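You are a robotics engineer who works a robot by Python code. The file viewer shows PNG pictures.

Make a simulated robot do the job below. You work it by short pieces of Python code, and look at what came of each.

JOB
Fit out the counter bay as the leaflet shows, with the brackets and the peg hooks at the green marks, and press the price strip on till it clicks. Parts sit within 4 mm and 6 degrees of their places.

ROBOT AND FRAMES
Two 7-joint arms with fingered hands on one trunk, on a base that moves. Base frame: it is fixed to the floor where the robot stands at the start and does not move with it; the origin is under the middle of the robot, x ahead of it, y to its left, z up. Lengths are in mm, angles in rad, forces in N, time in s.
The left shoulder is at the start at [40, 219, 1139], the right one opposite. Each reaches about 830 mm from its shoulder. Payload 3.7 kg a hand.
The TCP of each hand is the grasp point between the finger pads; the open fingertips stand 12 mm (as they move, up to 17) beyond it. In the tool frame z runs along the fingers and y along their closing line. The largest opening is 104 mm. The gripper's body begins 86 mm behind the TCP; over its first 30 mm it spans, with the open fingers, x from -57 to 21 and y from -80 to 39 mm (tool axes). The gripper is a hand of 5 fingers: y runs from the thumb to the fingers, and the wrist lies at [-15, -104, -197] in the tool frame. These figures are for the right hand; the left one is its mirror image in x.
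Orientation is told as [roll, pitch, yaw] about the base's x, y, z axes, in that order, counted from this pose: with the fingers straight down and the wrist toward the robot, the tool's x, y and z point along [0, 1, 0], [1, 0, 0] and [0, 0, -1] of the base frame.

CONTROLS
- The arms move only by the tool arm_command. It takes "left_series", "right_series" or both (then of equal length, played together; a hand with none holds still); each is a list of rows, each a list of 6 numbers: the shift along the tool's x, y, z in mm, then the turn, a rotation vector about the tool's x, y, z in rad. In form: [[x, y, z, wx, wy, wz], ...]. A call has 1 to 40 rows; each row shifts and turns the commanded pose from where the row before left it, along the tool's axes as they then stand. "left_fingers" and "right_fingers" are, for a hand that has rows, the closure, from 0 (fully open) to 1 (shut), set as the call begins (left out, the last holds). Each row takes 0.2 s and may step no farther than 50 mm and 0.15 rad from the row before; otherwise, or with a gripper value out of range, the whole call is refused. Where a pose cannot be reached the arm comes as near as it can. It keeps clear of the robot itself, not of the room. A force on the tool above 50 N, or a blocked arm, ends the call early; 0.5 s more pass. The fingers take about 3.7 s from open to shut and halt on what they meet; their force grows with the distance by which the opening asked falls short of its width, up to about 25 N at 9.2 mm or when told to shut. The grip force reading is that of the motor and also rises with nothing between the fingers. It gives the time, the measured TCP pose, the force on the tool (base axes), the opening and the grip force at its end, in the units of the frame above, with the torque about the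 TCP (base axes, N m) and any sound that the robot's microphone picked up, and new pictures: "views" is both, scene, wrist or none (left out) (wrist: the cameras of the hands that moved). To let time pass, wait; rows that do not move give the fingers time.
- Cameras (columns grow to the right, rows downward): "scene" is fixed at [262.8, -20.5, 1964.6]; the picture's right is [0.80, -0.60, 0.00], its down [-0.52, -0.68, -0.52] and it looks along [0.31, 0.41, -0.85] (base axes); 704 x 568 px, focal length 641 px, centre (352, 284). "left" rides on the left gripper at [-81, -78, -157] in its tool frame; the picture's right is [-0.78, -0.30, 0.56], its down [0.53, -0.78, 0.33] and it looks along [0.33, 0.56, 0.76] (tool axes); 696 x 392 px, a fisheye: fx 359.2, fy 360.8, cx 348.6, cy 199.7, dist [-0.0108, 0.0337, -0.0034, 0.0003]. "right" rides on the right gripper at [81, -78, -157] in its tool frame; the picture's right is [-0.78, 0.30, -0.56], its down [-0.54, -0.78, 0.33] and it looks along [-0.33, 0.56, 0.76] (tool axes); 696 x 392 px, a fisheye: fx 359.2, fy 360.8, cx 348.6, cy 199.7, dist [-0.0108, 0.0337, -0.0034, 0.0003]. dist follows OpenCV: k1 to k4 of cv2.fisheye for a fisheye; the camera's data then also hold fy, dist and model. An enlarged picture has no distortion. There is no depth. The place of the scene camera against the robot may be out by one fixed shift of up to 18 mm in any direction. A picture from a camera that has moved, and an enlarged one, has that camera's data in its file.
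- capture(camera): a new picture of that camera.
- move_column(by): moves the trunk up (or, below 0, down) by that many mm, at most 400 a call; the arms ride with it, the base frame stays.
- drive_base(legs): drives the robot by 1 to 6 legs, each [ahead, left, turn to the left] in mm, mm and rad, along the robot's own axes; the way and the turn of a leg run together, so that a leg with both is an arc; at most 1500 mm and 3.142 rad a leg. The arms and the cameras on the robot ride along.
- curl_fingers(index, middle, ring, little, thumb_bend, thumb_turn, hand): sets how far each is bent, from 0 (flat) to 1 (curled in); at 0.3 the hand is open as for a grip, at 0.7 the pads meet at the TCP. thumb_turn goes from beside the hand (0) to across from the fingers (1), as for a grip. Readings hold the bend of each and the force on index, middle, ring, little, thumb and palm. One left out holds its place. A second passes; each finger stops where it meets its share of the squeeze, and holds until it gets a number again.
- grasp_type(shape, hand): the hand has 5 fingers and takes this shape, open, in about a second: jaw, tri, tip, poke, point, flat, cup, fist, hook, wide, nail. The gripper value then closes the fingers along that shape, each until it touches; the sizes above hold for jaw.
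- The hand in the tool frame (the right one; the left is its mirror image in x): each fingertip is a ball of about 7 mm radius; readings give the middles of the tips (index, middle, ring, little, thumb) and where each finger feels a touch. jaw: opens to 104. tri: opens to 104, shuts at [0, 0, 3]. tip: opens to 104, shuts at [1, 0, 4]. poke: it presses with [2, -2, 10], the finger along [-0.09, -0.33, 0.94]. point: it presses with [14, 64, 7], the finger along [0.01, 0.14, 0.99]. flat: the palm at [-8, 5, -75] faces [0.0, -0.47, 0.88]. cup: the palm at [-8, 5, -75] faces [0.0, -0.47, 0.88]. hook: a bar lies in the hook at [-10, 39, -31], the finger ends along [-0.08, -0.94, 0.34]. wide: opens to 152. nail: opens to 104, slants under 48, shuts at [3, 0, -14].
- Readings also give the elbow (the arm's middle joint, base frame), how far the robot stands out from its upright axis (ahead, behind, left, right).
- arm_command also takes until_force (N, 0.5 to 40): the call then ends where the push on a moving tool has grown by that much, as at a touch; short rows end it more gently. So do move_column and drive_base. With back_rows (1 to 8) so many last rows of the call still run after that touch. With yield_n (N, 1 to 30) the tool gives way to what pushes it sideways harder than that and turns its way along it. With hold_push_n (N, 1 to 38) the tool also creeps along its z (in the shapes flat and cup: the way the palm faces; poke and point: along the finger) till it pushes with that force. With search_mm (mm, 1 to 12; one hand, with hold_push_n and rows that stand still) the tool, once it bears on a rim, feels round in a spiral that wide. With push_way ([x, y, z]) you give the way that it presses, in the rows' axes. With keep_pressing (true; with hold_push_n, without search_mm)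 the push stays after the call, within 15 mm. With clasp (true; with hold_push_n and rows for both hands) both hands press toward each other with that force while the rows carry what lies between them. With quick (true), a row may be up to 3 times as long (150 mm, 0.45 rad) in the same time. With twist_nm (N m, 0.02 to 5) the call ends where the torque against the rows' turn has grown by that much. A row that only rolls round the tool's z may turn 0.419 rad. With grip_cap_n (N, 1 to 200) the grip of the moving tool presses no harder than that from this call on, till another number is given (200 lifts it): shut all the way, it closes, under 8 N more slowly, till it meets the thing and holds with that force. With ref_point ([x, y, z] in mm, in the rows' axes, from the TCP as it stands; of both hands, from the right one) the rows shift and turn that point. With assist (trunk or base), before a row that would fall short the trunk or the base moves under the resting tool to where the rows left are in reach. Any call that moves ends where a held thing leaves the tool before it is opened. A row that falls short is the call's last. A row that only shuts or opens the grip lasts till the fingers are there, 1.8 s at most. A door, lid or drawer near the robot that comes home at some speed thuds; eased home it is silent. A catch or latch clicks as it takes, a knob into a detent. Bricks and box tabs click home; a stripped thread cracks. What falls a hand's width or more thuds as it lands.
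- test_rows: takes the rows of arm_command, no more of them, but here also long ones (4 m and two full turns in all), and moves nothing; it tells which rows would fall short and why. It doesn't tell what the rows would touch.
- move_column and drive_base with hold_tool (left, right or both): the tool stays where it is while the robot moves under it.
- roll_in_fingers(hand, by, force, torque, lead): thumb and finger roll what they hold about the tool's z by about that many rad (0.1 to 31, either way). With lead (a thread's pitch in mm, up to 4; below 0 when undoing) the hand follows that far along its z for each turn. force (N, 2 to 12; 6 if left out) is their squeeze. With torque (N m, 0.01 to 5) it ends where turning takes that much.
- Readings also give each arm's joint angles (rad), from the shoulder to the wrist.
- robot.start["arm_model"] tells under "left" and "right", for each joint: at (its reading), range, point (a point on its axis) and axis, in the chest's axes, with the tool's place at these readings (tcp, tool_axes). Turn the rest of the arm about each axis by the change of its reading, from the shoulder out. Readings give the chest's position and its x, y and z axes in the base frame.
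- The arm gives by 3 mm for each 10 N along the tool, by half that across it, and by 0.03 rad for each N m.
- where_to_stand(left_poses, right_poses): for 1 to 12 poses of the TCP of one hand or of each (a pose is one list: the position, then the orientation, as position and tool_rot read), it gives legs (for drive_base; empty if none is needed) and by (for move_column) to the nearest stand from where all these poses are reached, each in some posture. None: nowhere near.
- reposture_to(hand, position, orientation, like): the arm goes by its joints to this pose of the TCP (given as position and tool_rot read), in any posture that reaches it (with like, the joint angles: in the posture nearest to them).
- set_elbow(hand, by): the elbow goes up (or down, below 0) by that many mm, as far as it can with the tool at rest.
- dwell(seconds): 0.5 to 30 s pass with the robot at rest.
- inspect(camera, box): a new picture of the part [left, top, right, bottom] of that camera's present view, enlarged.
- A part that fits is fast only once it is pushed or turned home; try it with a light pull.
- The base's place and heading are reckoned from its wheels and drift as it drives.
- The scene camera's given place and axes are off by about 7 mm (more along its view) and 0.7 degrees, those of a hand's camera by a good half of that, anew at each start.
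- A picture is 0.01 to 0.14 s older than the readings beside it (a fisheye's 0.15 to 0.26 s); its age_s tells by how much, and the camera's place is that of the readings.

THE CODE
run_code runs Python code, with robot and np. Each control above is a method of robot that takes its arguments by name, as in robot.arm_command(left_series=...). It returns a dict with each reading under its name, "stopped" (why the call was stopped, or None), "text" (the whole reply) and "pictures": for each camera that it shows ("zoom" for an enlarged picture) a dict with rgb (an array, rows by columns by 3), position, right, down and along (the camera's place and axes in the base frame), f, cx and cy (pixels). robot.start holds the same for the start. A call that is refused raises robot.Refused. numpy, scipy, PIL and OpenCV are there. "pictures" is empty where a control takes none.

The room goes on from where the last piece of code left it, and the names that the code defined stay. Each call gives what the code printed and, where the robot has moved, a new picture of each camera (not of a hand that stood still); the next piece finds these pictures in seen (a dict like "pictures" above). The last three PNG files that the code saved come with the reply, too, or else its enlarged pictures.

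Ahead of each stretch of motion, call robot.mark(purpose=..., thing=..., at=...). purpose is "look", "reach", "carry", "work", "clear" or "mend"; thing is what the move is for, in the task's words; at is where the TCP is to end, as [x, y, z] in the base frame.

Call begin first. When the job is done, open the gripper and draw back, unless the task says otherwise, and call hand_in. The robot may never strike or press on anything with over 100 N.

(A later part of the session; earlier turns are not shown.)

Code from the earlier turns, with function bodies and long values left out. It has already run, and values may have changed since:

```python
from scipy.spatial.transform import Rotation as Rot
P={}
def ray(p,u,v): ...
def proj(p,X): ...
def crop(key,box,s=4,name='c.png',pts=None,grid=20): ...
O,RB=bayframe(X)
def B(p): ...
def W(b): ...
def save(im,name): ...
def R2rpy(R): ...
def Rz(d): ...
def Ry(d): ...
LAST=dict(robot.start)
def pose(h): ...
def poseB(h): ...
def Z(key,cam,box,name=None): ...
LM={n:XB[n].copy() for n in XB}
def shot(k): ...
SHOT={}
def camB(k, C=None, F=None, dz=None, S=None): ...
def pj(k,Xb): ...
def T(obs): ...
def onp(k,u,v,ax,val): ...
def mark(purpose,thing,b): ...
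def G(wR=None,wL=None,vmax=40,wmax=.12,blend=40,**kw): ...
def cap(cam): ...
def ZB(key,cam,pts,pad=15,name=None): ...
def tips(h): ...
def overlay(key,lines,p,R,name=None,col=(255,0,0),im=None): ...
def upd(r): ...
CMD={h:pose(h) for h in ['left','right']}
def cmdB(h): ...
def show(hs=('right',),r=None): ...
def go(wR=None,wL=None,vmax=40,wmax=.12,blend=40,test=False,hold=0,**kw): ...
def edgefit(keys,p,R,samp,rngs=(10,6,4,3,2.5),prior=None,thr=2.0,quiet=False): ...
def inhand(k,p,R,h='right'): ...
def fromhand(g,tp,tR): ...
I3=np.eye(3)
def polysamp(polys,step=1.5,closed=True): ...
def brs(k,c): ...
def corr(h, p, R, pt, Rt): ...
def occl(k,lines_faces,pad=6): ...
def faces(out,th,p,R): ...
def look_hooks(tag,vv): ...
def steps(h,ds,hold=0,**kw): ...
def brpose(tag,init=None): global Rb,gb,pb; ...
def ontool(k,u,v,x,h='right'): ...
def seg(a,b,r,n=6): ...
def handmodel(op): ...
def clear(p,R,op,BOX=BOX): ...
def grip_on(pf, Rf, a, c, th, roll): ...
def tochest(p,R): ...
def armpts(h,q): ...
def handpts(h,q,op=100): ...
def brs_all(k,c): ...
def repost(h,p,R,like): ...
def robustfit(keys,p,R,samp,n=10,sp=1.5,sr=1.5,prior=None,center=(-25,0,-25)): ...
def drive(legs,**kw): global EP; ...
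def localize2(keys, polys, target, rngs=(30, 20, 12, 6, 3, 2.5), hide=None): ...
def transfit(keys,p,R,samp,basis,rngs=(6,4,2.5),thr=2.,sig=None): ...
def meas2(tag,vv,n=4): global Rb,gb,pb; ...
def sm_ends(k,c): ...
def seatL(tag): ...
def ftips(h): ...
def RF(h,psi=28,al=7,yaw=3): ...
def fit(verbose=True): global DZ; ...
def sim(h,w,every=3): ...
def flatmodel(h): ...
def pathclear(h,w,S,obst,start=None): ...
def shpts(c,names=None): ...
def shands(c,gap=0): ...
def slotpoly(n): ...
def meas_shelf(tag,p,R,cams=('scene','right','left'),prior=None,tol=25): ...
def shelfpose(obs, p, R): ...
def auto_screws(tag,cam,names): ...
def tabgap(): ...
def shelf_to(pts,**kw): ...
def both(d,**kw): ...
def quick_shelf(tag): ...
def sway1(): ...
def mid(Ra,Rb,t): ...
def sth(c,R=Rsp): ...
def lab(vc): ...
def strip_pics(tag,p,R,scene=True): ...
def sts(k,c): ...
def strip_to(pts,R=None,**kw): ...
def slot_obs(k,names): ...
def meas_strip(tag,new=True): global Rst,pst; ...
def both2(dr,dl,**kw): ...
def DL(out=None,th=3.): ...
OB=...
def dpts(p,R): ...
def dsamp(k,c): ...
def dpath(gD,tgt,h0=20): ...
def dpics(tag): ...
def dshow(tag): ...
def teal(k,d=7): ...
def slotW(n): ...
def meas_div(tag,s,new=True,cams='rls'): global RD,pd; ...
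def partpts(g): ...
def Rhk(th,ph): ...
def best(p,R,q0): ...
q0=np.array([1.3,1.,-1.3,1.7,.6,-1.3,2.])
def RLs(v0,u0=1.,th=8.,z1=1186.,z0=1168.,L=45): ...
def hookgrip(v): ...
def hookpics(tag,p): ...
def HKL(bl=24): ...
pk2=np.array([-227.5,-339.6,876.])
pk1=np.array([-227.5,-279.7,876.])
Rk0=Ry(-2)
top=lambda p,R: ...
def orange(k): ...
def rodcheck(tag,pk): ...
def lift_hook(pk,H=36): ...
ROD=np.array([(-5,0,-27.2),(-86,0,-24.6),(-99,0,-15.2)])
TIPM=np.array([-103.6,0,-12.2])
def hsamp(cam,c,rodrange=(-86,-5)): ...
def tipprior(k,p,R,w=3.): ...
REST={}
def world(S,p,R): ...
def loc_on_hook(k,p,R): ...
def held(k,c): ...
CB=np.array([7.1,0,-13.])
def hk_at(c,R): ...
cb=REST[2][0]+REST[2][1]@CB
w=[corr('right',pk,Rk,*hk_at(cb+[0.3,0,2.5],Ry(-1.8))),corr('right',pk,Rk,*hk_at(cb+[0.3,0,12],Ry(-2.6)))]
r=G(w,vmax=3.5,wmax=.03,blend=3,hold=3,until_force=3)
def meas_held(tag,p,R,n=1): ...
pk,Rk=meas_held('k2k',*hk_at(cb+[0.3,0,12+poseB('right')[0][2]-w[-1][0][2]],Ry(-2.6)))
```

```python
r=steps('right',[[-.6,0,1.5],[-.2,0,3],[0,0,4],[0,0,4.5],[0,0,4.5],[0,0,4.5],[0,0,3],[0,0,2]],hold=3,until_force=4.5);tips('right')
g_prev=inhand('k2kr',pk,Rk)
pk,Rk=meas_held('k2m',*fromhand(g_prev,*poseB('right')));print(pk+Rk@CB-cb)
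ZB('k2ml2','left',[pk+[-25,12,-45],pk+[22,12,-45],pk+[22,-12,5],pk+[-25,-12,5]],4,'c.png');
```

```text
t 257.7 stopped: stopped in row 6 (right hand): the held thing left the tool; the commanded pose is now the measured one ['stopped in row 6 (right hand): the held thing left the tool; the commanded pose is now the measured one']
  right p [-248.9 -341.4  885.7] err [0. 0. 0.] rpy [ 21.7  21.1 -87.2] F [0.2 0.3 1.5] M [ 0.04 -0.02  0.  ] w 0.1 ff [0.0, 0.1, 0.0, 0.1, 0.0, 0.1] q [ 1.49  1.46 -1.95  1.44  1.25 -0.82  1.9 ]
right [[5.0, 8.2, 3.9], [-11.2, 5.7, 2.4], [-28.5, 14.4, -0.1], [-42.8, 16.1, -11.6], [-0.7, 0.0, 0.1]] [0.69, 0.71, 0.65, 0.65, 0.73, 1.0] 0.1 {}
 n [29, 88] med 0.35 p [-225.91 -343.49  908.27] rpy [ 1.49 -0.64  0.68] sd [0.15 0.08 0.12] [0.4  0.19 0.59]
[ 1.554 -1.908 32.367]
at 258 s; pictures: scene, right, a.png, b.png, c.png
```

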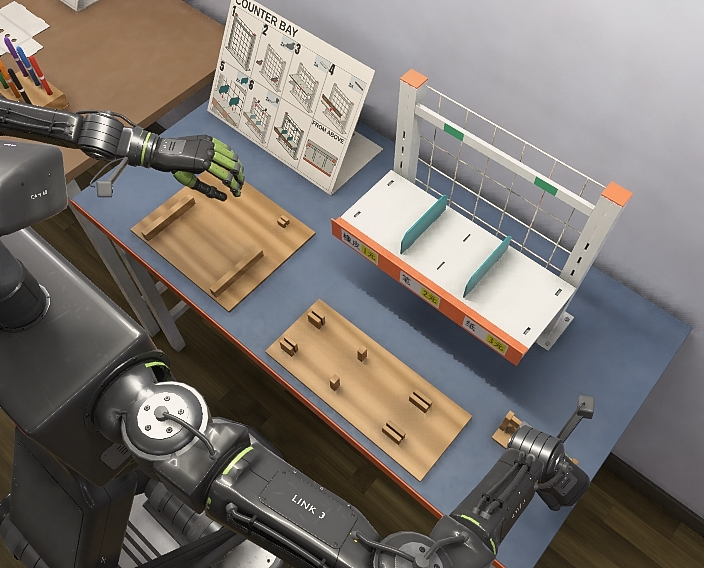

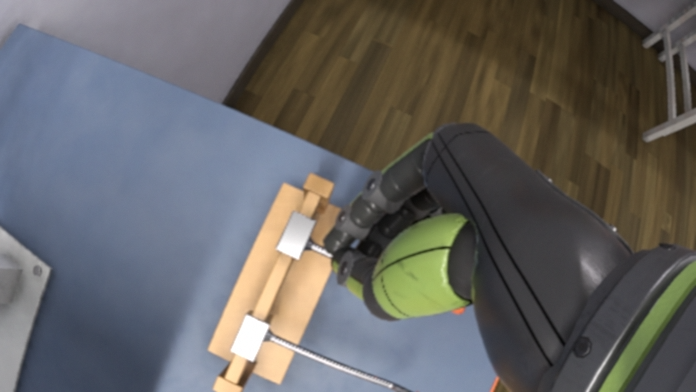

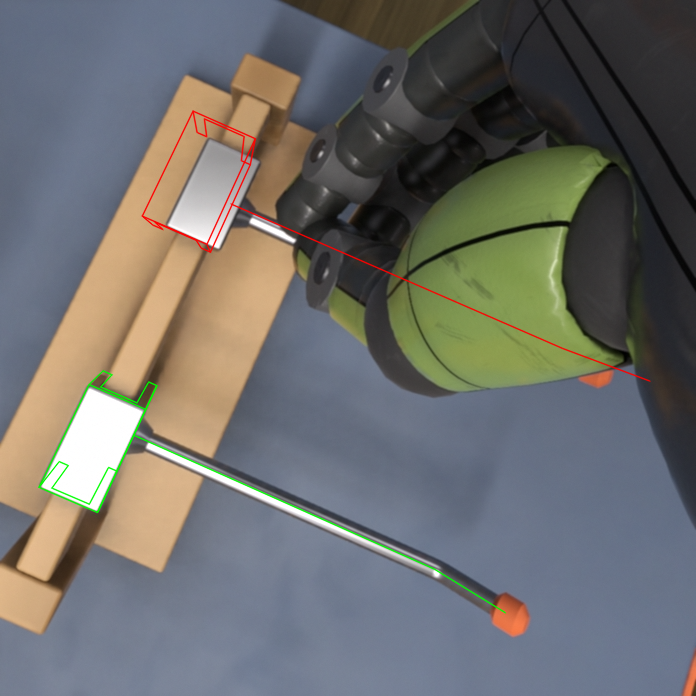

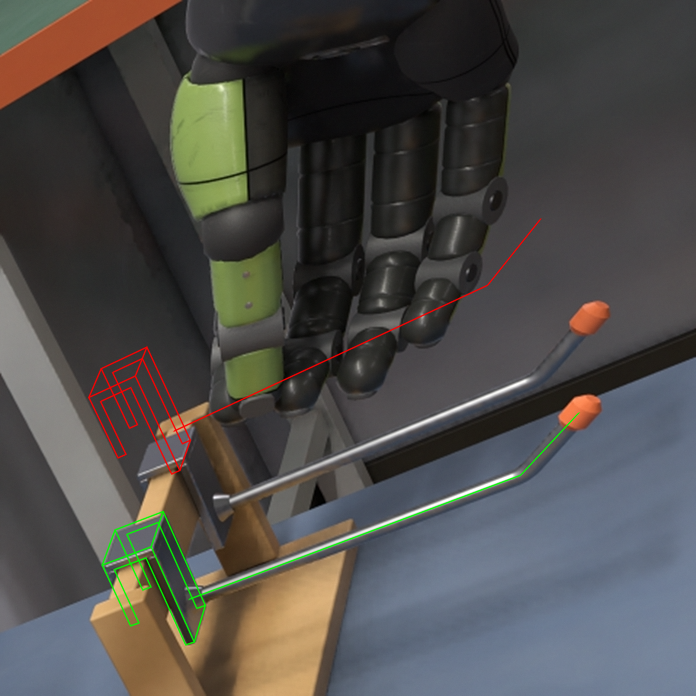

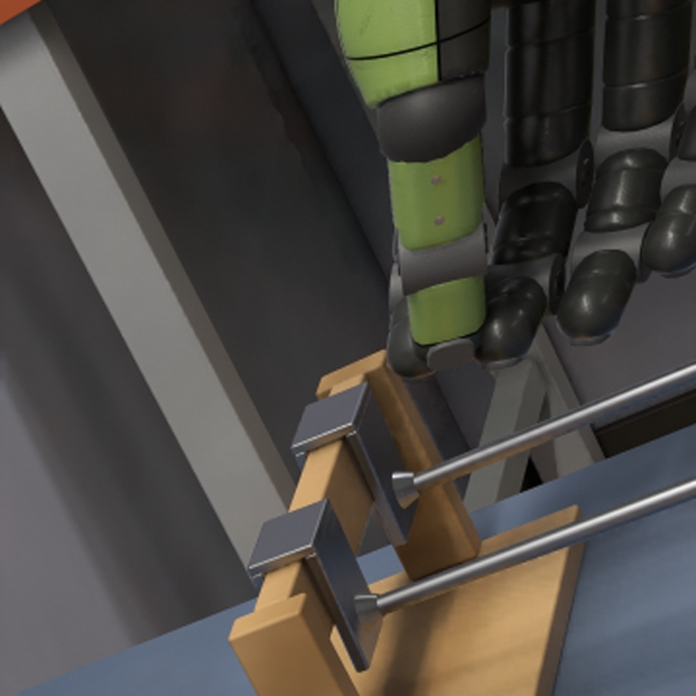

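```python
GM=lambda v0:np.array([(1,v0-20,1168),(1,v0+20,1168),(1,v0+20,1186),(1,v0-20,1186.)])
print(localize2(['l_rlL','l_rlR'],polysamp([GM(90),GM(-90)],step=.8),[1,90,1177]))
row=[overlay('l_rl'+s,RLs(v0),np.zeros(3),I3) for s,v0 in [('L',90),('R',-90)]];save(np.hstack(row),'a.png')
# tops of the upright wires
print(T([('s_rlL',485.5,66),('l_rlL',222,251)]));print(T([('s_rlL',485.5,66),('l_rlL',387,124)]))
print(T([('s_rlR',1142-704,43),('l_rlR',894-696,293)]));print(T([('s_rlR',1142-704,43),('l_rlR',1016-696,199)]))
print({n:LM[n].round(1) for n in LM if n.startswith('wire')})
crop('s_rlL',(420,20,560,130),6,'b.png');crop('k2kr',(150,90,330,280),5,'c.png')
```

```text
(array([-1.615, -1.636,  1.23 ]), array([ 0.798, -0.603,  0.02 ]))
(array([  26.382,   83.704, 1211.849]), array([0.282, 0.282]))
(array([   0.881,   64.541, 1220.095]), array([16.475, 16.475]))
(array([  26.242,  -84.115, 1211.849]), array([0.325, 0.325]))
(array([   3.17 ,  -95.767, 1218.421]), array([14.515, 14.515]))
{'wire1': array([ 25.7, 139.8, 807.2]), 'wire6': array([  27.1, -140. ,  806.2]), 'wire5': array([ 26.3, -83.9, 806.9])}
at 258 s; pictures: a.png, b.png, c.png
```

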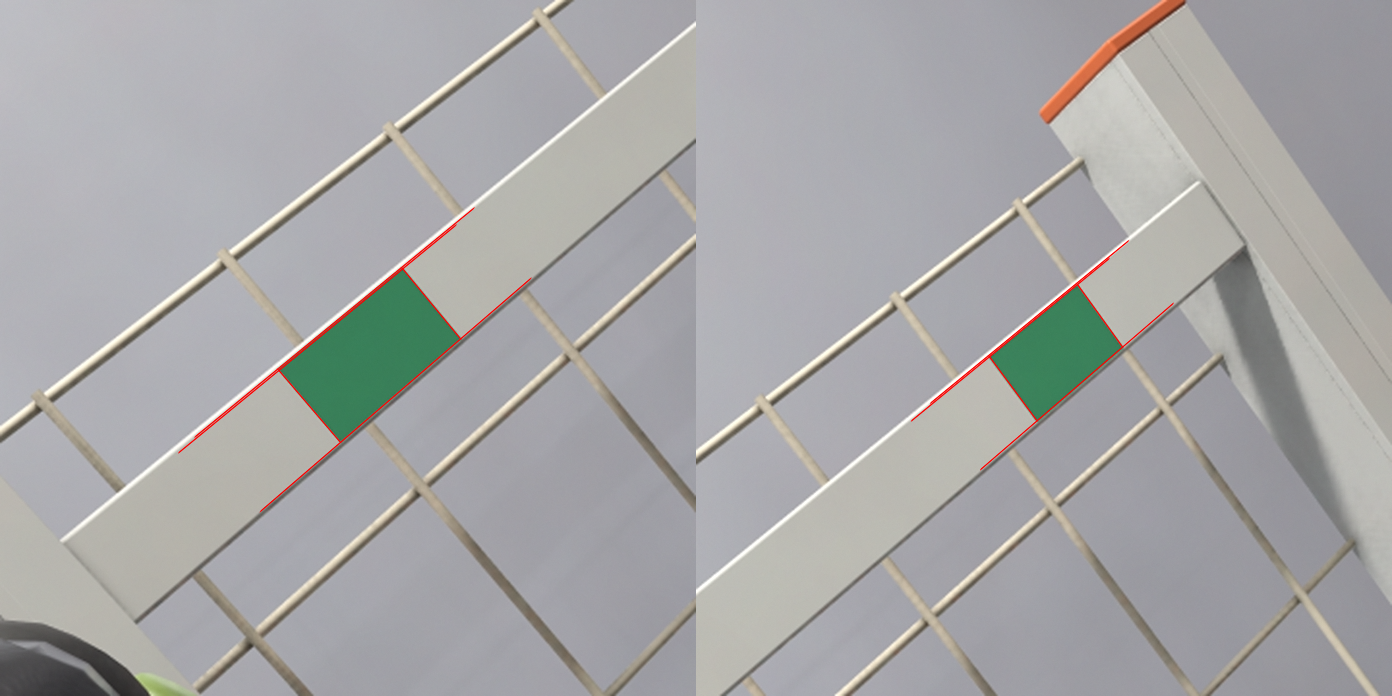

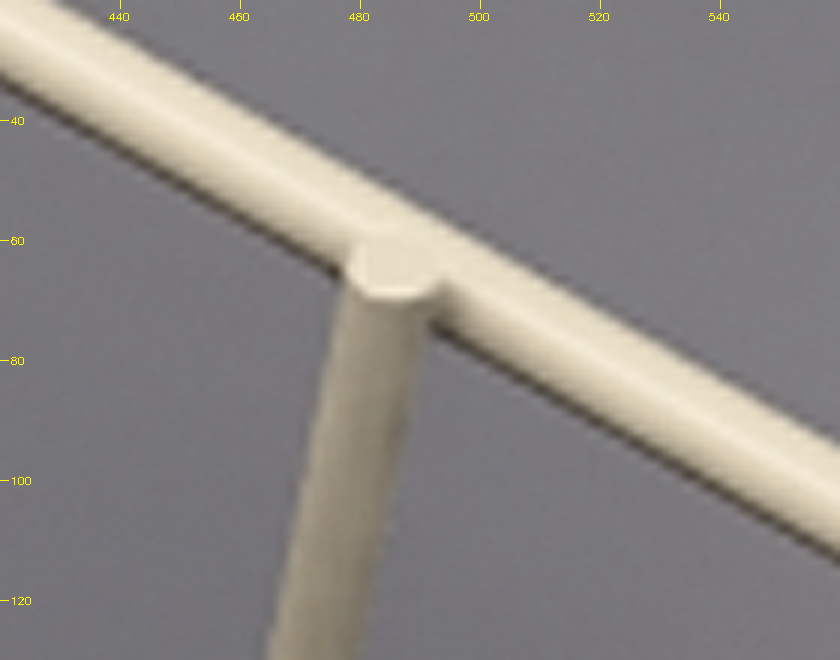

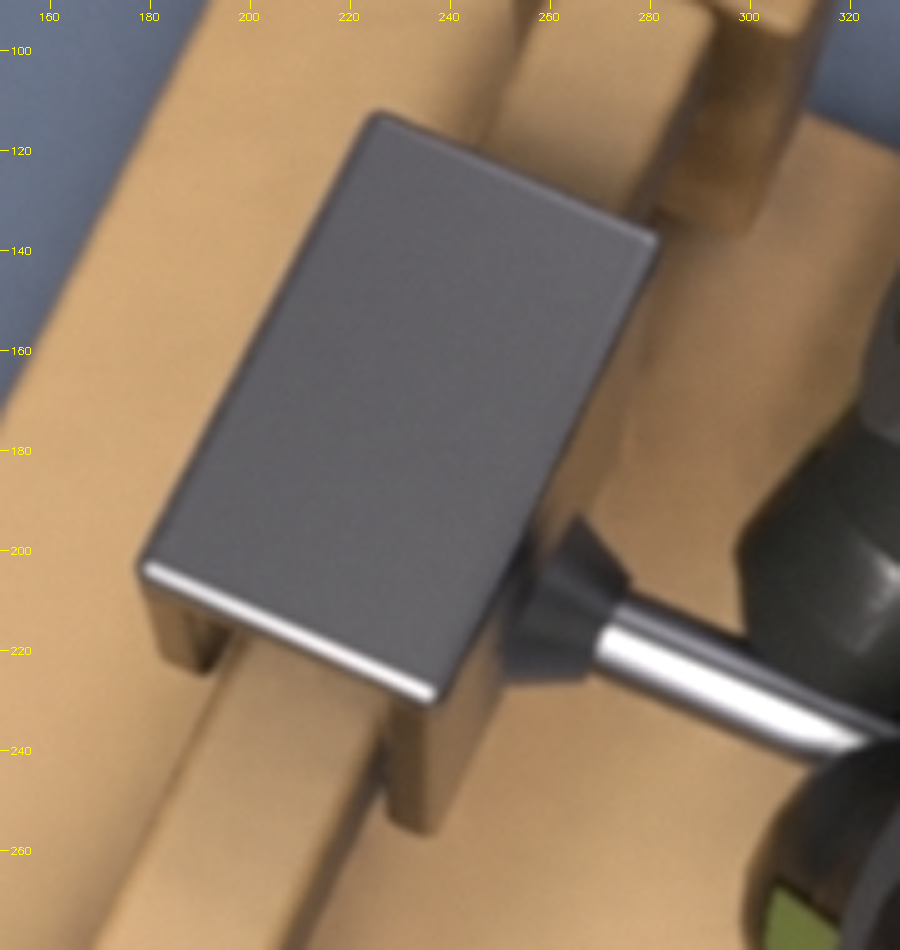

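```python
for fw in (40,70,100):
    for th in (0,5):
        for ph in (0,15,30,45):
            R=Rhk(th,ph);s=''
            for p in [(-243,-340,851),(-243,-280,900),(-17,-90,1188),(-17,90,1188),(-17,90,1164)]:
                e,q=best(np.array(p)-[fw,0,0],R,q0);s+=' | e%.0f q4 %.2f q6 %.2f q3 %.1f'%(e,q[3],q[5],q[2])
            print(fw,th,ph,s)
cap('left');cap('right');Z('s_base','scene',[0,250,400,568],'a.png');print(B([0,0,0]),LAST['stands out'])
```

```text
40 0 0  | e0 q4 1.48 q6 -1.35 q3 -1.5 | e0 q4 1.72 q6 -1.58 q3 -1.4 | e0 q4 0.49 q6 -1.89 q3 -1.7 | e11 q4 0.19 q6 -1.89 q3 -2.4 | e6 q4 0.15 q6 -1.89 q3 -2.3
40 0 15  | e0 q4 1.35 q6 -1.22 q3 -1.4 | e0 q4 1.61 q6 -1.42 q3 -1.4 | e0 q4 0.22 q6 -1.88 q3 -1.2 | e5 q4 0.15 q6 -1.89 q3 -2.1 | e0 q4 0.17 q6 -1.89 q3 -1.8
40 0 30  | e0 q4 1.12 q6 -1.21 q3 -1.3 | e0 q4 1.44 q6 -1.33 q3 -1.3 | e8 q4 0.15 q6 -1.88 q3 -1.0 | e0 q4 0.17 q6 -1.89 q3 -1.6 | e0 q4 0.43 q6 -1.89 q3 -1.4
40 0 45  | e0 q4 0.74 q6 -1.38 q3 -1.0 | e0 q4 1.19 q6 -1.35 q3 -1.2 | e17 q4 0.15 q6 -1.89 q3 -1.1 | e0 q4 0.40 q6 -1.89 q3 -1.2 | e0 q4 0.52 q6 -1.89 q3 -1.1
40 5 0  | e0 q4 1.55 q6 -1.27 q3 -1.5 | e0 q4 1.78 q6 -1.51 q3 -1.5 | e0 q4 0.72 q6 -1.89 q3 -1.7 | e0 q4 0.33 q6 -1.89 q3 -2.1 | e0 q4 0.47 q6 -1.89 q3 -2.0
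40 5 15  | e0 q4 1.41 q6 -1.13 q3 -1.4 | e0 q4 1.67 q6 -1.34 q3 -1.4 | e0 q4 0.61 q6 -1.89 q3 -1.4 | e0 q4 0.50 q6 -1.89 q3 -1.7 | e0 q4 0.60 q6 -1.89 q3 -1.6
40 5 30  | e0 q4 1.19 q6 -1.10 q3 -1.3 | e0 q4 1.50 q6 -1.23 q3 -1.4 | e0 q4 0.43 q6 -1.89 q3 -1.2 | e0 q4 0.60 q6 -1.89 q3 -1.4 | e0 q4 0.69 q6 -1.89 q3 -1.3
40 5 45  | e0 q4 0.85 q6 -1.27 q3 -1.0 | e0 q4 1.27 q6 -1.24 q3 -1.3 | e4 q4 0.15 q6 -1.86 q3 -0.9 | e0 q4 0.67 q6 -1.89 q3 -1.1 | e0 q4 0.75 q6 -1.89 q3 -1.0
70 0 0  | e0 q4 1.60 q6 -1.33 q3 -1.5 | e0 q4 1.83 q6 -1.57 q3 -1.5 | e0 q4 0.85 q6 -1.89 q3 -2.0 | e0 q4 0.57 q6 -1.89 q3 -2.3 | e0 q4 0.65 q6 -1.89 q3 -2.2
70 0 15  | e0 q4 1.46 q6 -1.18 q3 -1.5 | e0 q4 1.72 q6 -1.39 q3 -1.4 | e0 q4 0.75 q6 -1.89 q3 -1.8 | e0 q4 0.67 q6 -1.89 q3 -2.0 | e0 q4 0.74 q6 -1.89 q3 -1.9
70 0 30  | e0 q4 1.24 q6 -1.14 q3 -1.4 | e0 q4 1.55 q6 -1.28 q3 -1.4 | e0 q4 0.62 q6 -1.89 q3 -1.6 | e0 q4 0.74 q6 -1.89 q3 -1.6 | e0 q4 0.82 q6 -1.89 q3 -1.5
70 0 45  | e0 q4 0.91 q6 -1.29 q3 -1.1 | e0 q4 1.32 q6 -1.28 q3 -1.3 | e0 q4 0.41 q6 -1.89 q3 -1.5 | e0 q4 0.80 q6 -1.89 q3 -1.3 | e0 q4 0.87 q6 -1.89 q3 -1.2
70 5 0  | e0 q4 1.65 q6 -1.26 q3 -1.5 | e0 q4 1.88 q6 -1.50 q3 -1.5 | e0 q4 0.99 q6 -1.89 q3 -1.9 | e0 q4 0.77 q6 -1.89 q3 -2.1 | e0 q4 0.83 q6 -1.89 q3 -2.0
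70 5 15  | e0 q4 1.52 q6 -1.09 q3 -1.5 | e0 q4 1.78 q6 -1.31 q3 -1.5 | e0 q4 0.91 q6 -1.89 q3 -1.7 | e0 q4 0.84 q6 -1.89 q3 -1.8 | e0 q4 0.90 q6 -1.89 q3 -1.7
70 5 30  | e0 q4 1.31 q6 -1.04 q3 -1.4 | e0 q4 1.61 q6 -1.19 q3 -1.4 | e0 q4 0.81 q6 -1.89 q3 -1.4 | e0 q4 0.90 q6 -1.89 q3 -1.5 | e0 q4 0.96 q6 -1.89 q3 -1.4
70 5 45  | e0 q4 1.00 q6 -1.17 q3 -1.2 | e0 q4 1.38 q6 -1.17 q3 -1.4 | e0 q4 0.68 q6 -1.89 q3 -1.3 | e0 q4 0.95 q6 -1.89 q3 -1.2 | e0 q4 1.01 q6 -1.89 q3 -1.1
100 0 0  | e0 q4 1.70 q6 -1.31 q3 -1.5 | e0 q4 1.93 q6 -1.55 q3 -1.5 | e0 q4 1.08 q6 -1.89 q3 -2.1 | e0 q4 0.88 q6 -1.89 q3 -2.2 | e0 q4 0.93 q6 -1.89 q3 -2.2
100 0 15  | e0 q4 1.56 q6 -1.14 q3 -1.5 | e0 q4 1.82 q6 -1.36 q3 -1.5 | e0 q4 1.00 q6 -1.89 q3 -1.9 | e0 q4 0.94 q6 -1.89 q3 -1.9 | e0 q4 1.00 q6 -1.89 q3 -1.9
100 0 30  | e0 q4 1.35 q6 -1.09 q3 -1.5 | e0 q4 1.65 q6 -1.24 q3 -1.5 | e0 q4 0.91 q6 -1.89 q3 -1.7 | e0 q4 1.00 q6 -1.89 q3 -1.6 | e0 q4 1.06 q6 -1.89 q3 -1.6
100 0 45  | e0 q4 1.05 q6 -1.20 q3 -1.3 | e0 q4 1.42 q6 -1.23 q3 -1.5 | e0 q4 0.79 q6 -1.89 q3 -1.5 | e0 q4 1.04 q6 -1.89 q3 -1.3 | e0 q4 1.10 q6 -1.89 q3 -1.2
100 5 0  | e0 q4 1.74 q6 -1.23 q3 -1.6 | e0 q4 1.98 q6 -1.48 q3 -1.5 | e0 q4 1.20 q6 -1.89 q3 -2.0 | e0 q4 1.01 q6 -1.89 q3 -2.1 | e0 q4 1.06 q6 -1.89 q3 -2.1
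100 5 15  | e0 q4 1.61 q6 -1.05 q3 -1.6 | e0 q4 1.87 q6 -1.27 q3 -1.5 | e0 q4 1.13 q6 -1.89 q3 -1.7 | e0 q4 1.07 q6 -1.89 q3 -1.8 | e0 q4 1.12 q6 -1.89 q3 -1.8
100 5 30  | e0 q4 1.41 q6 -0.98 q3 -1.5 | e0 q4 1.70 q6 -1.15 q3 -1.5 | e0 q4 1.04 q6 -1.89 q3 -1.5 | e0 q4 1.12 q6 -1.89 q3 -1.5 | e0 q4 1.17 q6 -1.89 q3 -1.5
100 5 45  | e0 q4 1.12 q6 -1.08 q3 -1.4 | e0 q4 1.48 q6 -1.13 q3 -1.5 | e0 q4 0.94 q6 -1.89 q3 -1.3 | e0 q4 1.16 q6 -1.89 q3 -1.2 | e0 q4 1.21 q6 -1.89 q3 -1.1
[-950.32  -215.718    2.663] [462.0, 295.0, 583.0, 662.0]
at 258 s; pictures: a.png
```

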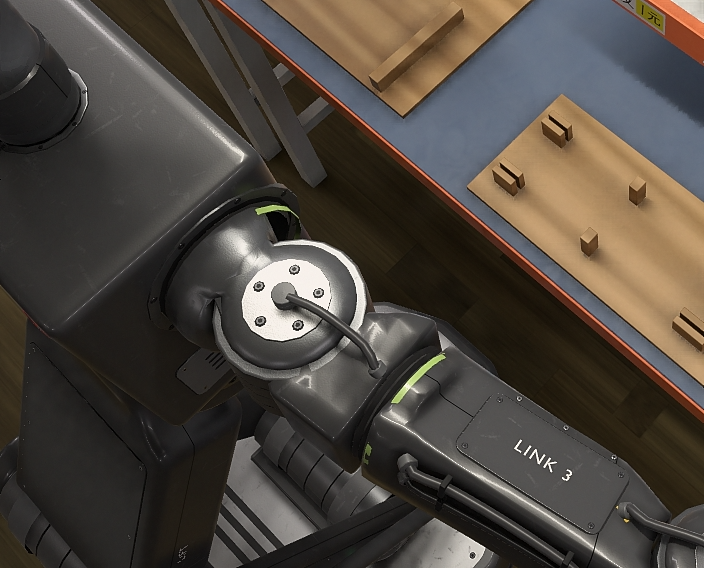

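```python
for px in [(243,410),(213,560),(250,150),(175,425)]:
    print(px,[onp('s_base',*px,1,v).round(0) for v in (130,160,190)])
print('base rim',[onp('s_base',470,345,2,z).round(0) for z in (150,250,350)])
print('low cylinder',[onp('s_base',350,470,2,z).round(0) for z in (250,350,450)])
print('leg foot',onp('s_base',318,183,2,0).round(0))
RH2=Rhk(4,15)
def ps(p,R): return [float(x) for x in W(p)]+[float(x) for x in R2rpy(RB@R)]
r=robot.where_to_stand(right_poses=[ps([-243,-340,851],RH2),ps([-17,-90,1190],RH2),ps([-17,90,1190],RH2),ps([-17,90,1163],RH2)]);print(r['text'][:500])
```

```text
(243, 410) [array([-721.,  130.,  963.]), array([-723.,  160.,  892.]), array([-724.,  190.,  821.])]
(213, 560) [array([-842.,  130.,  739.]), array([-853.,  160.,  652.]), array([-863.,  190.,  566.])]
(250, 150) [array([-597.,  130., 1281.]), array([-590.,  160., 1233.]), array([-583.,  190., 1184.])]
(175, 425) [array([-762.,  130., 1040.]), array([-767.,  160.,  974.]), array([-772.,  190.,  908.])]
base rim [array([-430.,  274.,  150.]), array([-445.,  243.,  250.]), array([-459.,  212.,  350.])]
low cylinder [array([-692.,  244.,  250.]), array([-693.,  213.,  350.]), array([-693.,  182.,  450.])]
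leg foot [-375.  767.   -0.]
legs: [[225.0, 0.0, 0.0]]
by: 0.0
at 258 s; pictures: scene
```

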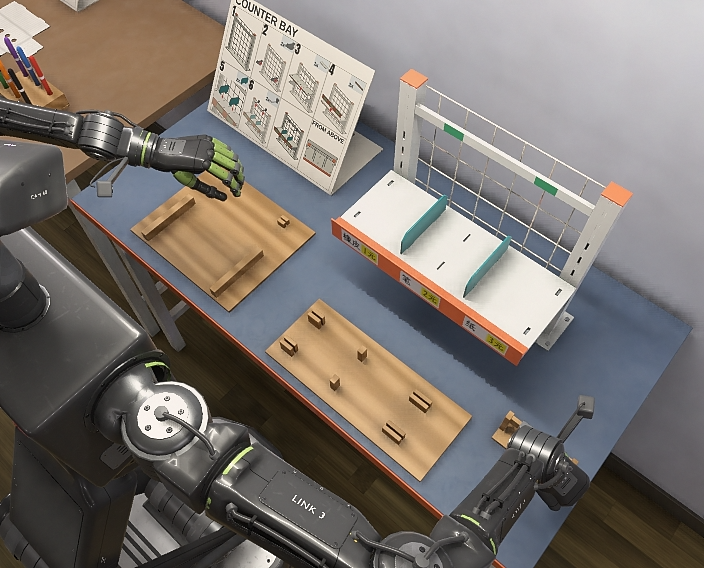

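```python
mark('mend','peg hook',[-243,-341,851])
r=drive([[85,0,0]],hold_tool='right');CMD['right']=pose('right');show(['right'])
def loc_left(k,n):
    cam=camB(k);SHOT.pop(shot(k),None);X=REST[n][0]+REST[n][1]@TIPM;o=min(orange(k),key=lambda a:np.linalg.norm(a[0]-pj(k,[X])[0]))[0]
    c,d=ray(camB(k),*o);d=d/np.linalg.norm(d);e=X-(c+d*((X-c)@d));SHOT[shot(k)]=np.r_[np.stack([cam['right'],cam['down'],cam['along']])@e,0,0,0];return e
r=upd(robot.dwell(seconds=0.5)) if False else r
pk,Rk=meas_held('k2n',*REST[2]);print(SHOT[shot('k2nr')],loc_left('k2nl',1),loc_on_hook('k2nr',*REST[1]))
```

```text
t 260.1 stopped: None []
  right p [-247.3 -340.4  886.4] err [-91.1  -2.1   0.7] rpy [ 21.8  21.2 -87. ] F [ 0.5 -0.5  0. ] M [ 0.03 -0.01 -0.03] w 0.1 ff [0.1, 0.0, 0.0, 0.0, 0.0, 0.0] q [ 1.45  1.72 -1.93  1.69  1.14 -0.8   1.92]
  left p [-206.6  350.4 1083.9] err [-6.6 -2.6 -1.1] rpy [ -0.3 -35.1 -54.4] F [ 0.3 -0.7  0.4] M [-0.01 -0.03 -0.02] w 19.0 ff [0.0, 0.0, 0.0, 0.1, 0.0, 0.0] q [ 1.34  1.29 -1.49  2.36  1.01 -0.28  0.44]
[-607.538  249.266    2.663] 0.195
  right p [-247.3 -340.4  886.4] err [0. 0. 0.] rpy [ 21.8  21.2 -87. ] F [ 0.5 -0.5  0. ] M [ 0.03 -0.01 -0.03] w 0.1 ff [0.1, 0.0, 0.0, 0.0, 0.0, 0.0] q [ 1.45  1.72 -1.93  1.69  1.14 -0.8   1.92]
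 n [65, 306] med 0.51 p [-228.23 -340.63  875.75] rpy [-0.56 -2.29 -1.6 ] sd [0.04 0.1  0.07] [0.29 0.08 0.17]
[-1.018  0.739 -0.472  0.     0.     0.   ] [ 0.208 -0.028  0.081] [0.639 1.176 0.214]
at 260 s; pictures: scene, left, a.png, b.png
```

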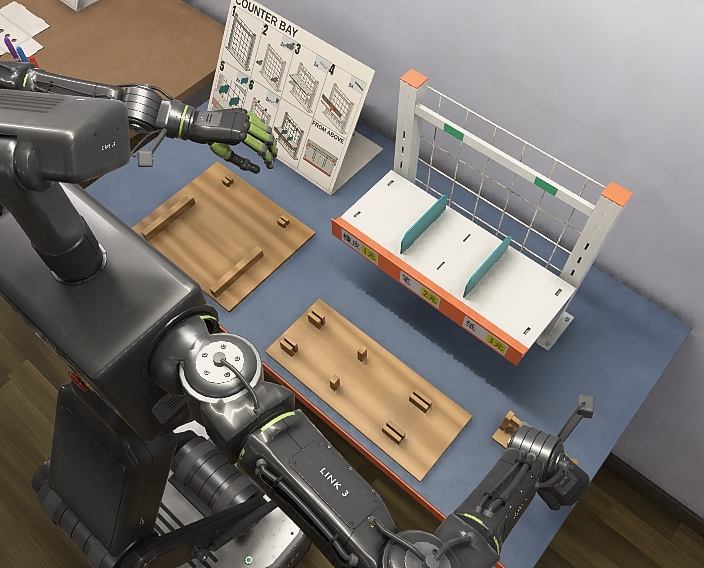

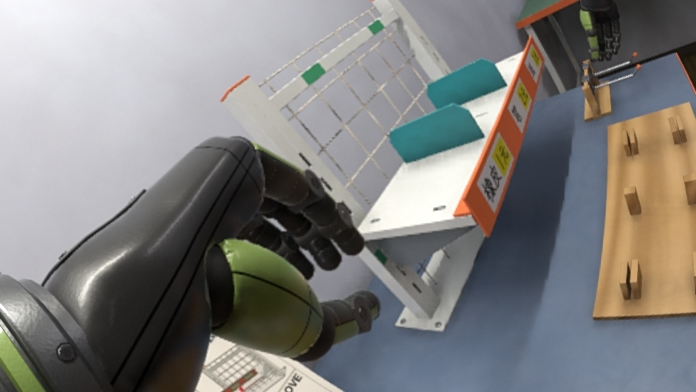

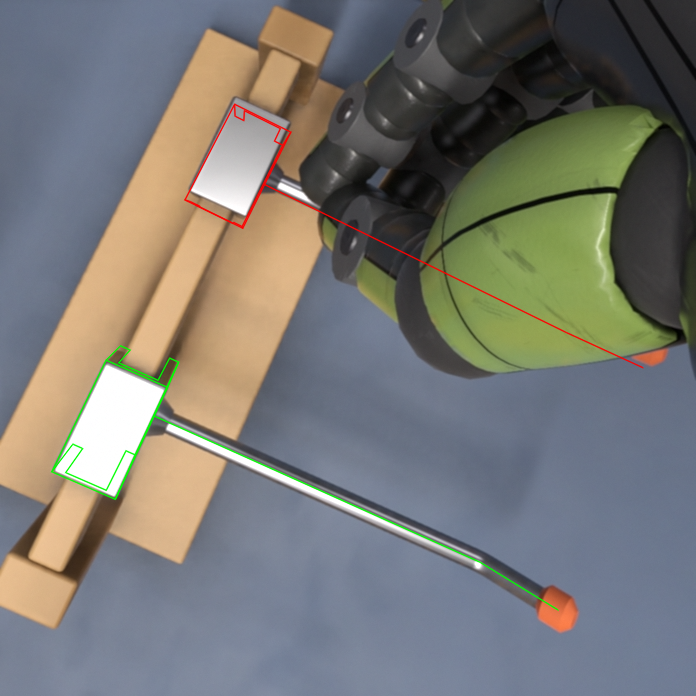

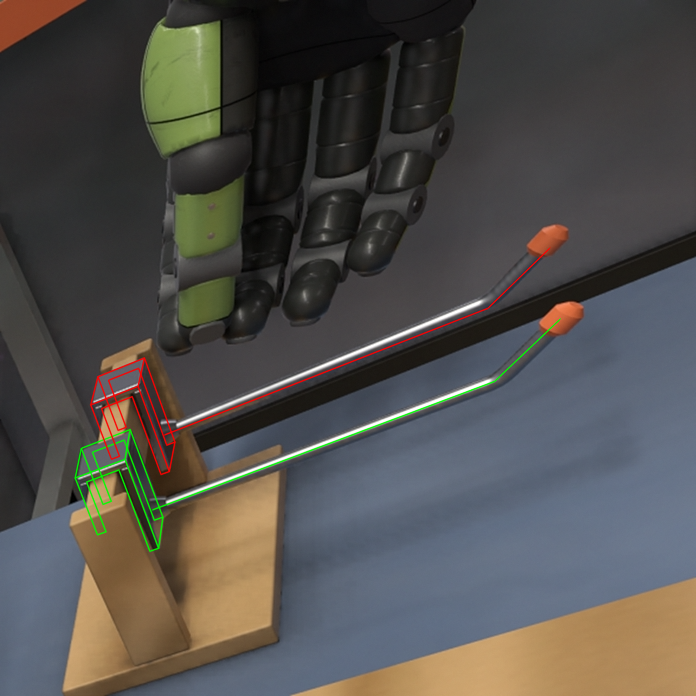

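```python
CMD['left']=pose('left')
pk,Rk=meas_held('k2n',REST[2][0]+[0,-2.6,0],Rz(-1.5)@Ry(-2.3));REST[2]=(pk,Rk)
def rodpt(p,R,x): return p+R@(ROD[0]+(ROD[1]-ROD[0])*(x-ROD[0,0])/(ROD[1,0]-ROD[0,0]))
print(rodpt(pk,Rk,-16.5))
yaw=Rot.from_matrix(Rk).as_euler('xyz',degrees=True)[2]
Rg=Rz(yaw*.5)@RH2;gh2=rodpt(pk,Rk,-17)-Rg@[0,0,2.4]
w=[(gh2+[-3,-4,16],Rg),(gh2+[-1,0,0],Rg)]
go(w,vmax=10,wmax=.07,blend=8,test=2)
OB['stand']=(np.array([-228,-354.5,802]),np.array([-212,-240,877]));OB['post']=(np.array([-229,-381,802]),np.array([-211,-369,877]))
print(pathclear('right',w,np.vstack(list(handmodel(16).values())),OB))
```

```text
n [103, 306] med 0.42 p [-228.02 -343.04  874.89] rpy [-1.67 -2.62 -0.56] sd [0.03 0.06 0.07] [0.25 0.08 0.17]
[-243.288 -343.672  847.342]
9 rows: ['every row is in reach']
{'stand': 3, 'rod1': 33, 'table': 25, 'post': 1}
at 260 s; pictures: scene, a.png, b.png
```

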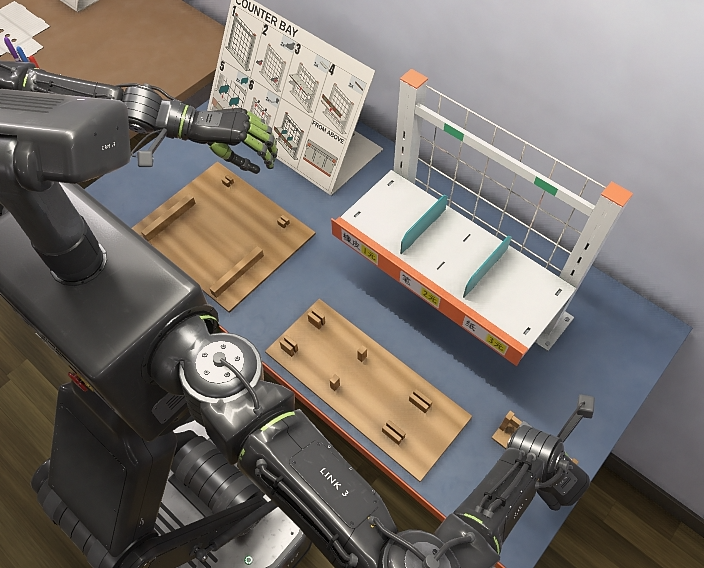

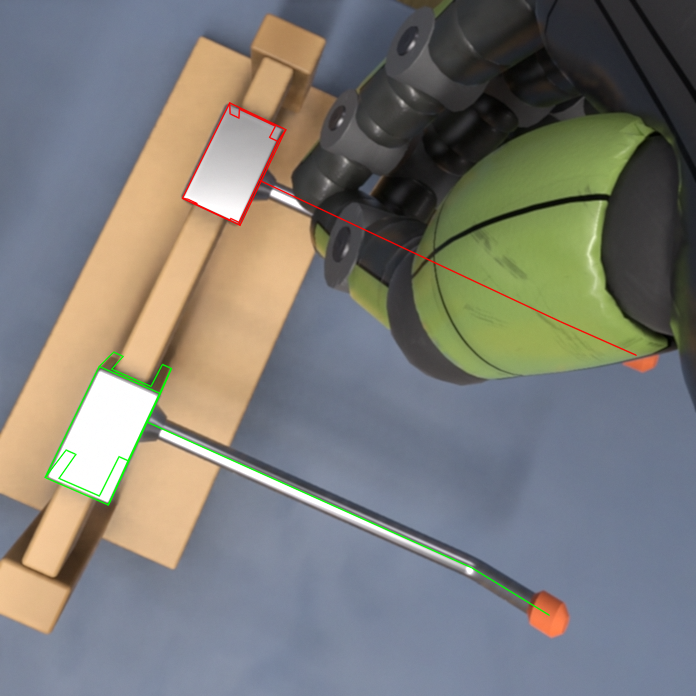

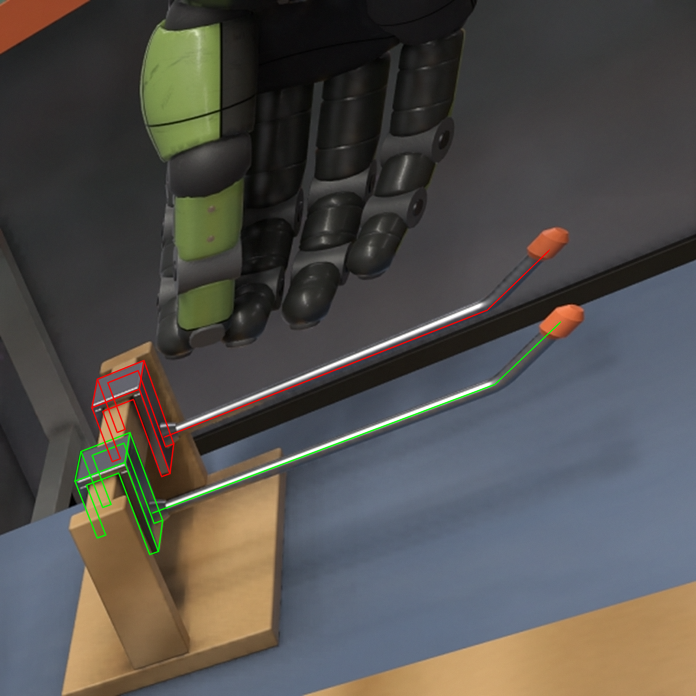

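```python
REST[2]=(np.array([-227.9,-342.8,875.7]),Rz(-.8)@Ry(-2.4))
gh2=np.array([-245.5,-342.9,848.4])-Rg@[0,0,2.4]-np.array([.4,.6,0])
mark('reach','peg hook',gh2)
r=G([(gh2+[-3,-3,24],mid(cmdB('right')[1],Rg,.85)),(gh2,Rg)],vmax=8,wmax=.06,blend=8,hold=3,right_fingers=0.85,grip_cap_n=25);tips('right')
def rodcheck(tag,n,other=None):
    p0,R0_=REST[n];hookpics(tag,p0)
    sh,d=localize2([tag+'r'],polysamp([top(p0,R0_)],step=.7),p0);p,R=poseB('right');X=rodpt(p0,R0_,-17);a=(X-p-sh)@R;dr=(rodpt(p0,R0_,-16)-X)@R
    print('rod in tool at x=0 (right cam)',(a-dr*a[0]/dr[0]).round(2),'TCP',(p+sh).round(1))
    loc_left(tag+'l',other or n)
    overlay(tag+'r',HKL(),p0,R0_,'a.png')
    ZB(tag+'l2','left',[p0+[-62,0,-45],p0+[18,0,-45],p0+[18,0,15],p0+[-62,0,15]],2,'-');k=tag+'l2'
    im=overlay(k,HKL(),p0,R0_);cam=camB(k)
    for t in LAST['right_fingertips']:
        c=p+sh+R@np.array(t);ci=[c+7*(np.cos(a)*cam['right']+np.sin(a)*cam['down']) for a in np.linspace(0,6.283,40)];overlay(k,[ci],np.zeros(3),I3,im=im,col=(255,255,0))
    save(im,'b.png')
rodcheck('k2o',2,1)
```

```text
t 263.0 stopped: None []
  right p [-245.2 -344.9  851.2] err [ 0.8 -0.8  0.5] rpy [  4.2  14.8 -90.3] F [ 0.3 -0.2  0.3] M [ 0.01  0.01 -0.01] w 16.1 ff [0.0, 0.0, 0.0, 0.0, 0.0, 0.0] q [ 1.39  1.51 -1.92  1.55  1.12 -1.04  1.89]
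right [[6.3, 14.6, 4.6], [-10.8, 14.6, 3.9], [-28.0, 14.8, 0.8], [-42.3, 17.3, -12.7], [-0.5, -14.9, 3.4]] [0.64, 0.65, 0.64, 0.64, 0.63, 1.0] 0.0 {}
rod in tool at x=0 (right cam) [ 0.   -0.14  2.86] TCP [-245.5 -343.4  850.9]
at 263 s; pictures: scene, right, a.png, b.png
```

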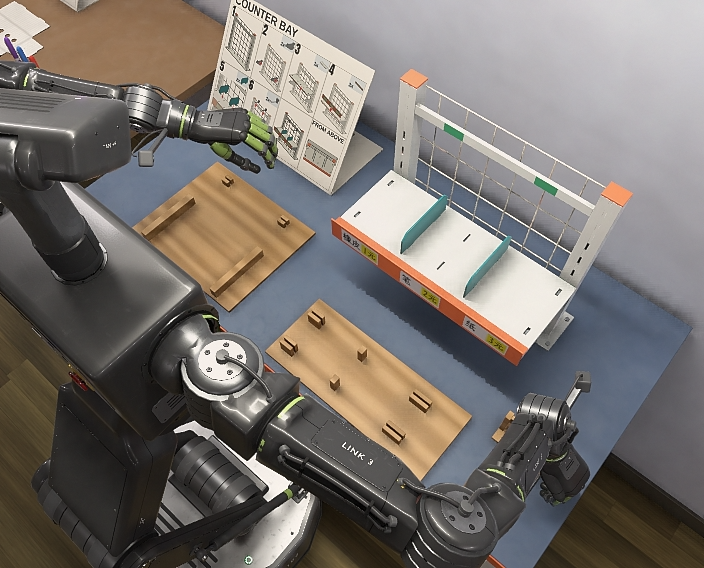

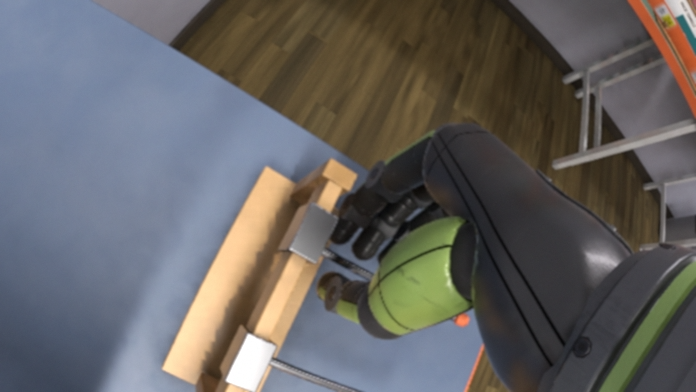

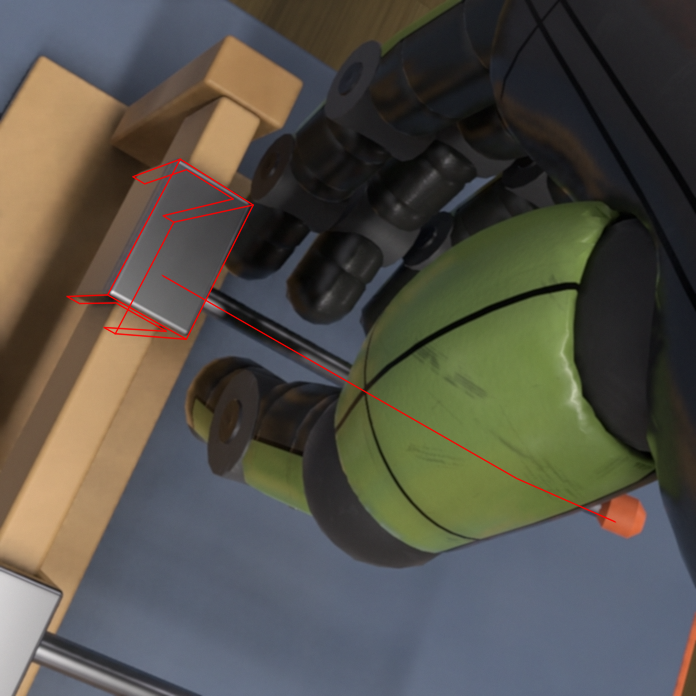

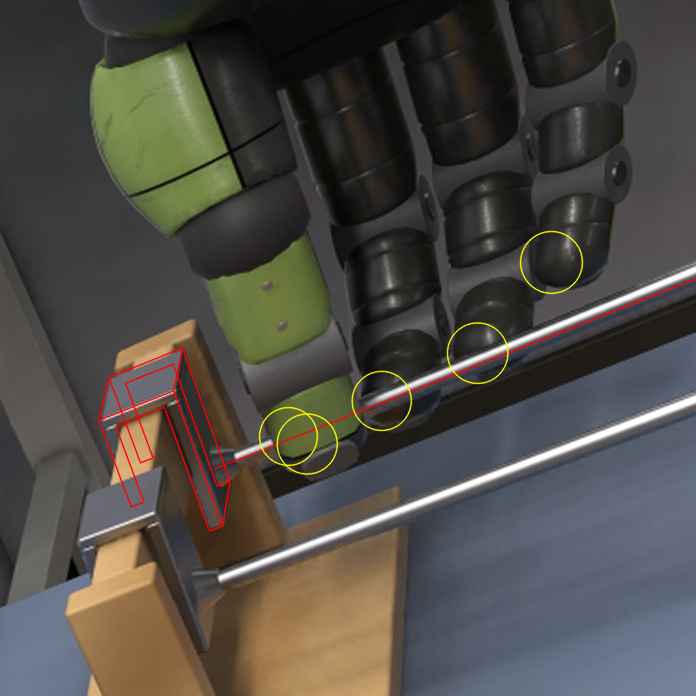

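```python
r=upd(robot.curl_fingers(hand='right',index=0.722,middle=0.706,thumb_bend=0.716));show(['right'],r);tips('right')
rodcheck('k2p',2,1)
```

```text
t 264.2 stopped: None []
  right p [-245.  -345.2  851.3] err [ 1.1 -1.1  0.6] rpy [  4.3  14.8 -90.3] F [ 0.  -0.2  0.3] M [ 0.01 -0.   -0.05] w 0.1 ff [9.2, 1.9, 0.0, 0.1, 11.1, 0.1] q [ 1.39  1.51 -1.92  1.55  1.12 -1.04  1.89]
right [[6.3, 5.8, 2.8], [-10.1, 5.5, 4.1], [-28.0, 14.8, 0.8], [-42.3, 17.3, -12.7], [-0.1, -8.7, 2.8]] [0.71, 0.7, 0.64, 0.64, 0.7, 1.0] 11.0 {'right_touch': [[5.3, 2.2, 2.7], [-10.2, 1.0, 2.2], None, None, [-0.2, -3.1, 3.2]]}
rod in tool at x=0 (right cam) [ 0.   -0.41  3.1 ] TCP [-245.4 -343.7  851.1]
at 264 s; pictures: scene, right, a.png, b.png
```

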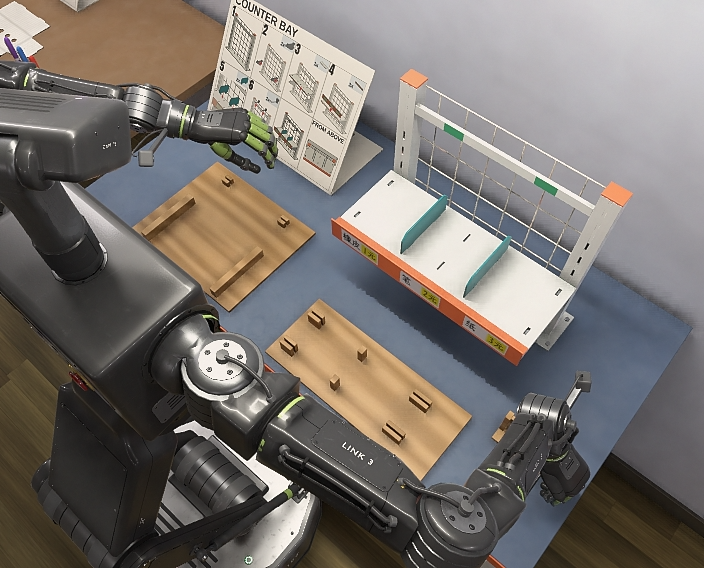

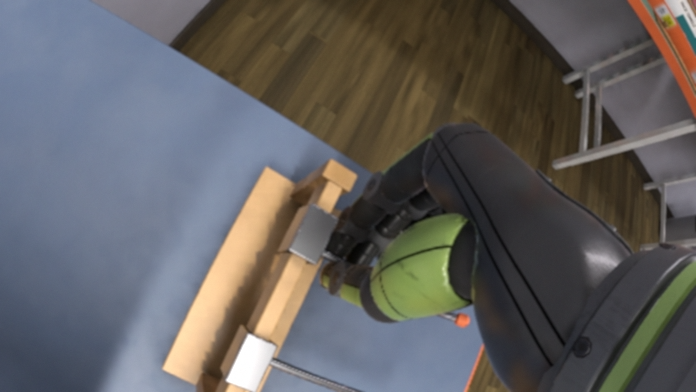

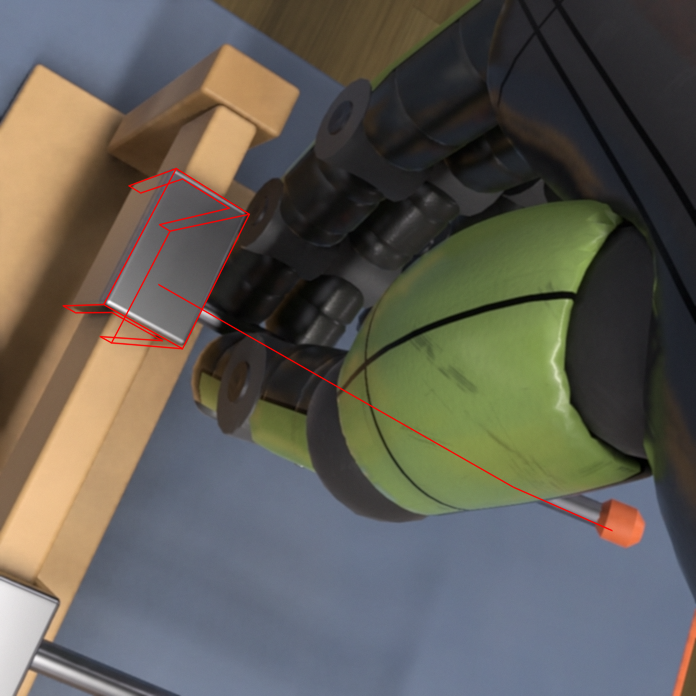

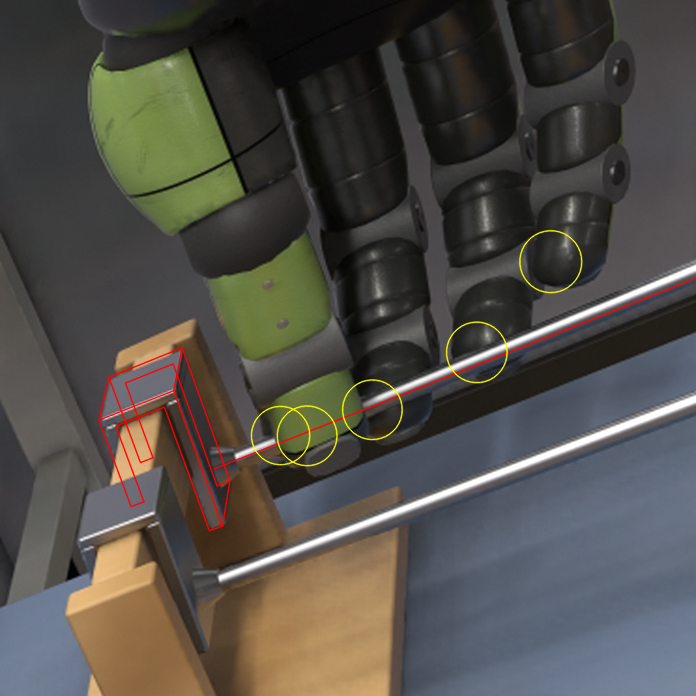

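```python
r=upd(robot.curl_fingers(hand='right',middle=0.712));show(['right'],r);tips('right')
```

```text
t 265.5 stopped: None []
  right p [-245.2 -345.2  850.8] err [ 0.9 -1.   0.1] rpy [  4.2  15.1 -90.3] F [ 0.2 -0.1  0.3] M [ 0.01  0.03 -0.04] w 1.7 ff [4.1, 0.6, 0.1, 0.0, 5.0, 0.0] q [ 1.39  1.51 -1.92  1.54  1.12 -1.04  1.88]
right [[4.7, 5.3, 3.5], [-10.9, 6.0, 3.1], [-28.0, 14.8, 0.8], [-42.3, 17.3, -12.7], [-2.2, -10.1, 2.9]] [0.71, 0.71, 0.64, 0.64, 0.69, 1.0] 4.9 {'right_touch': [[6.6, -0.3, 2.0], [-11.7, -0.2, 0.0], None, None, [-0.8, -3.4, 1.1]]}
at 265 s; pictures: scene
```

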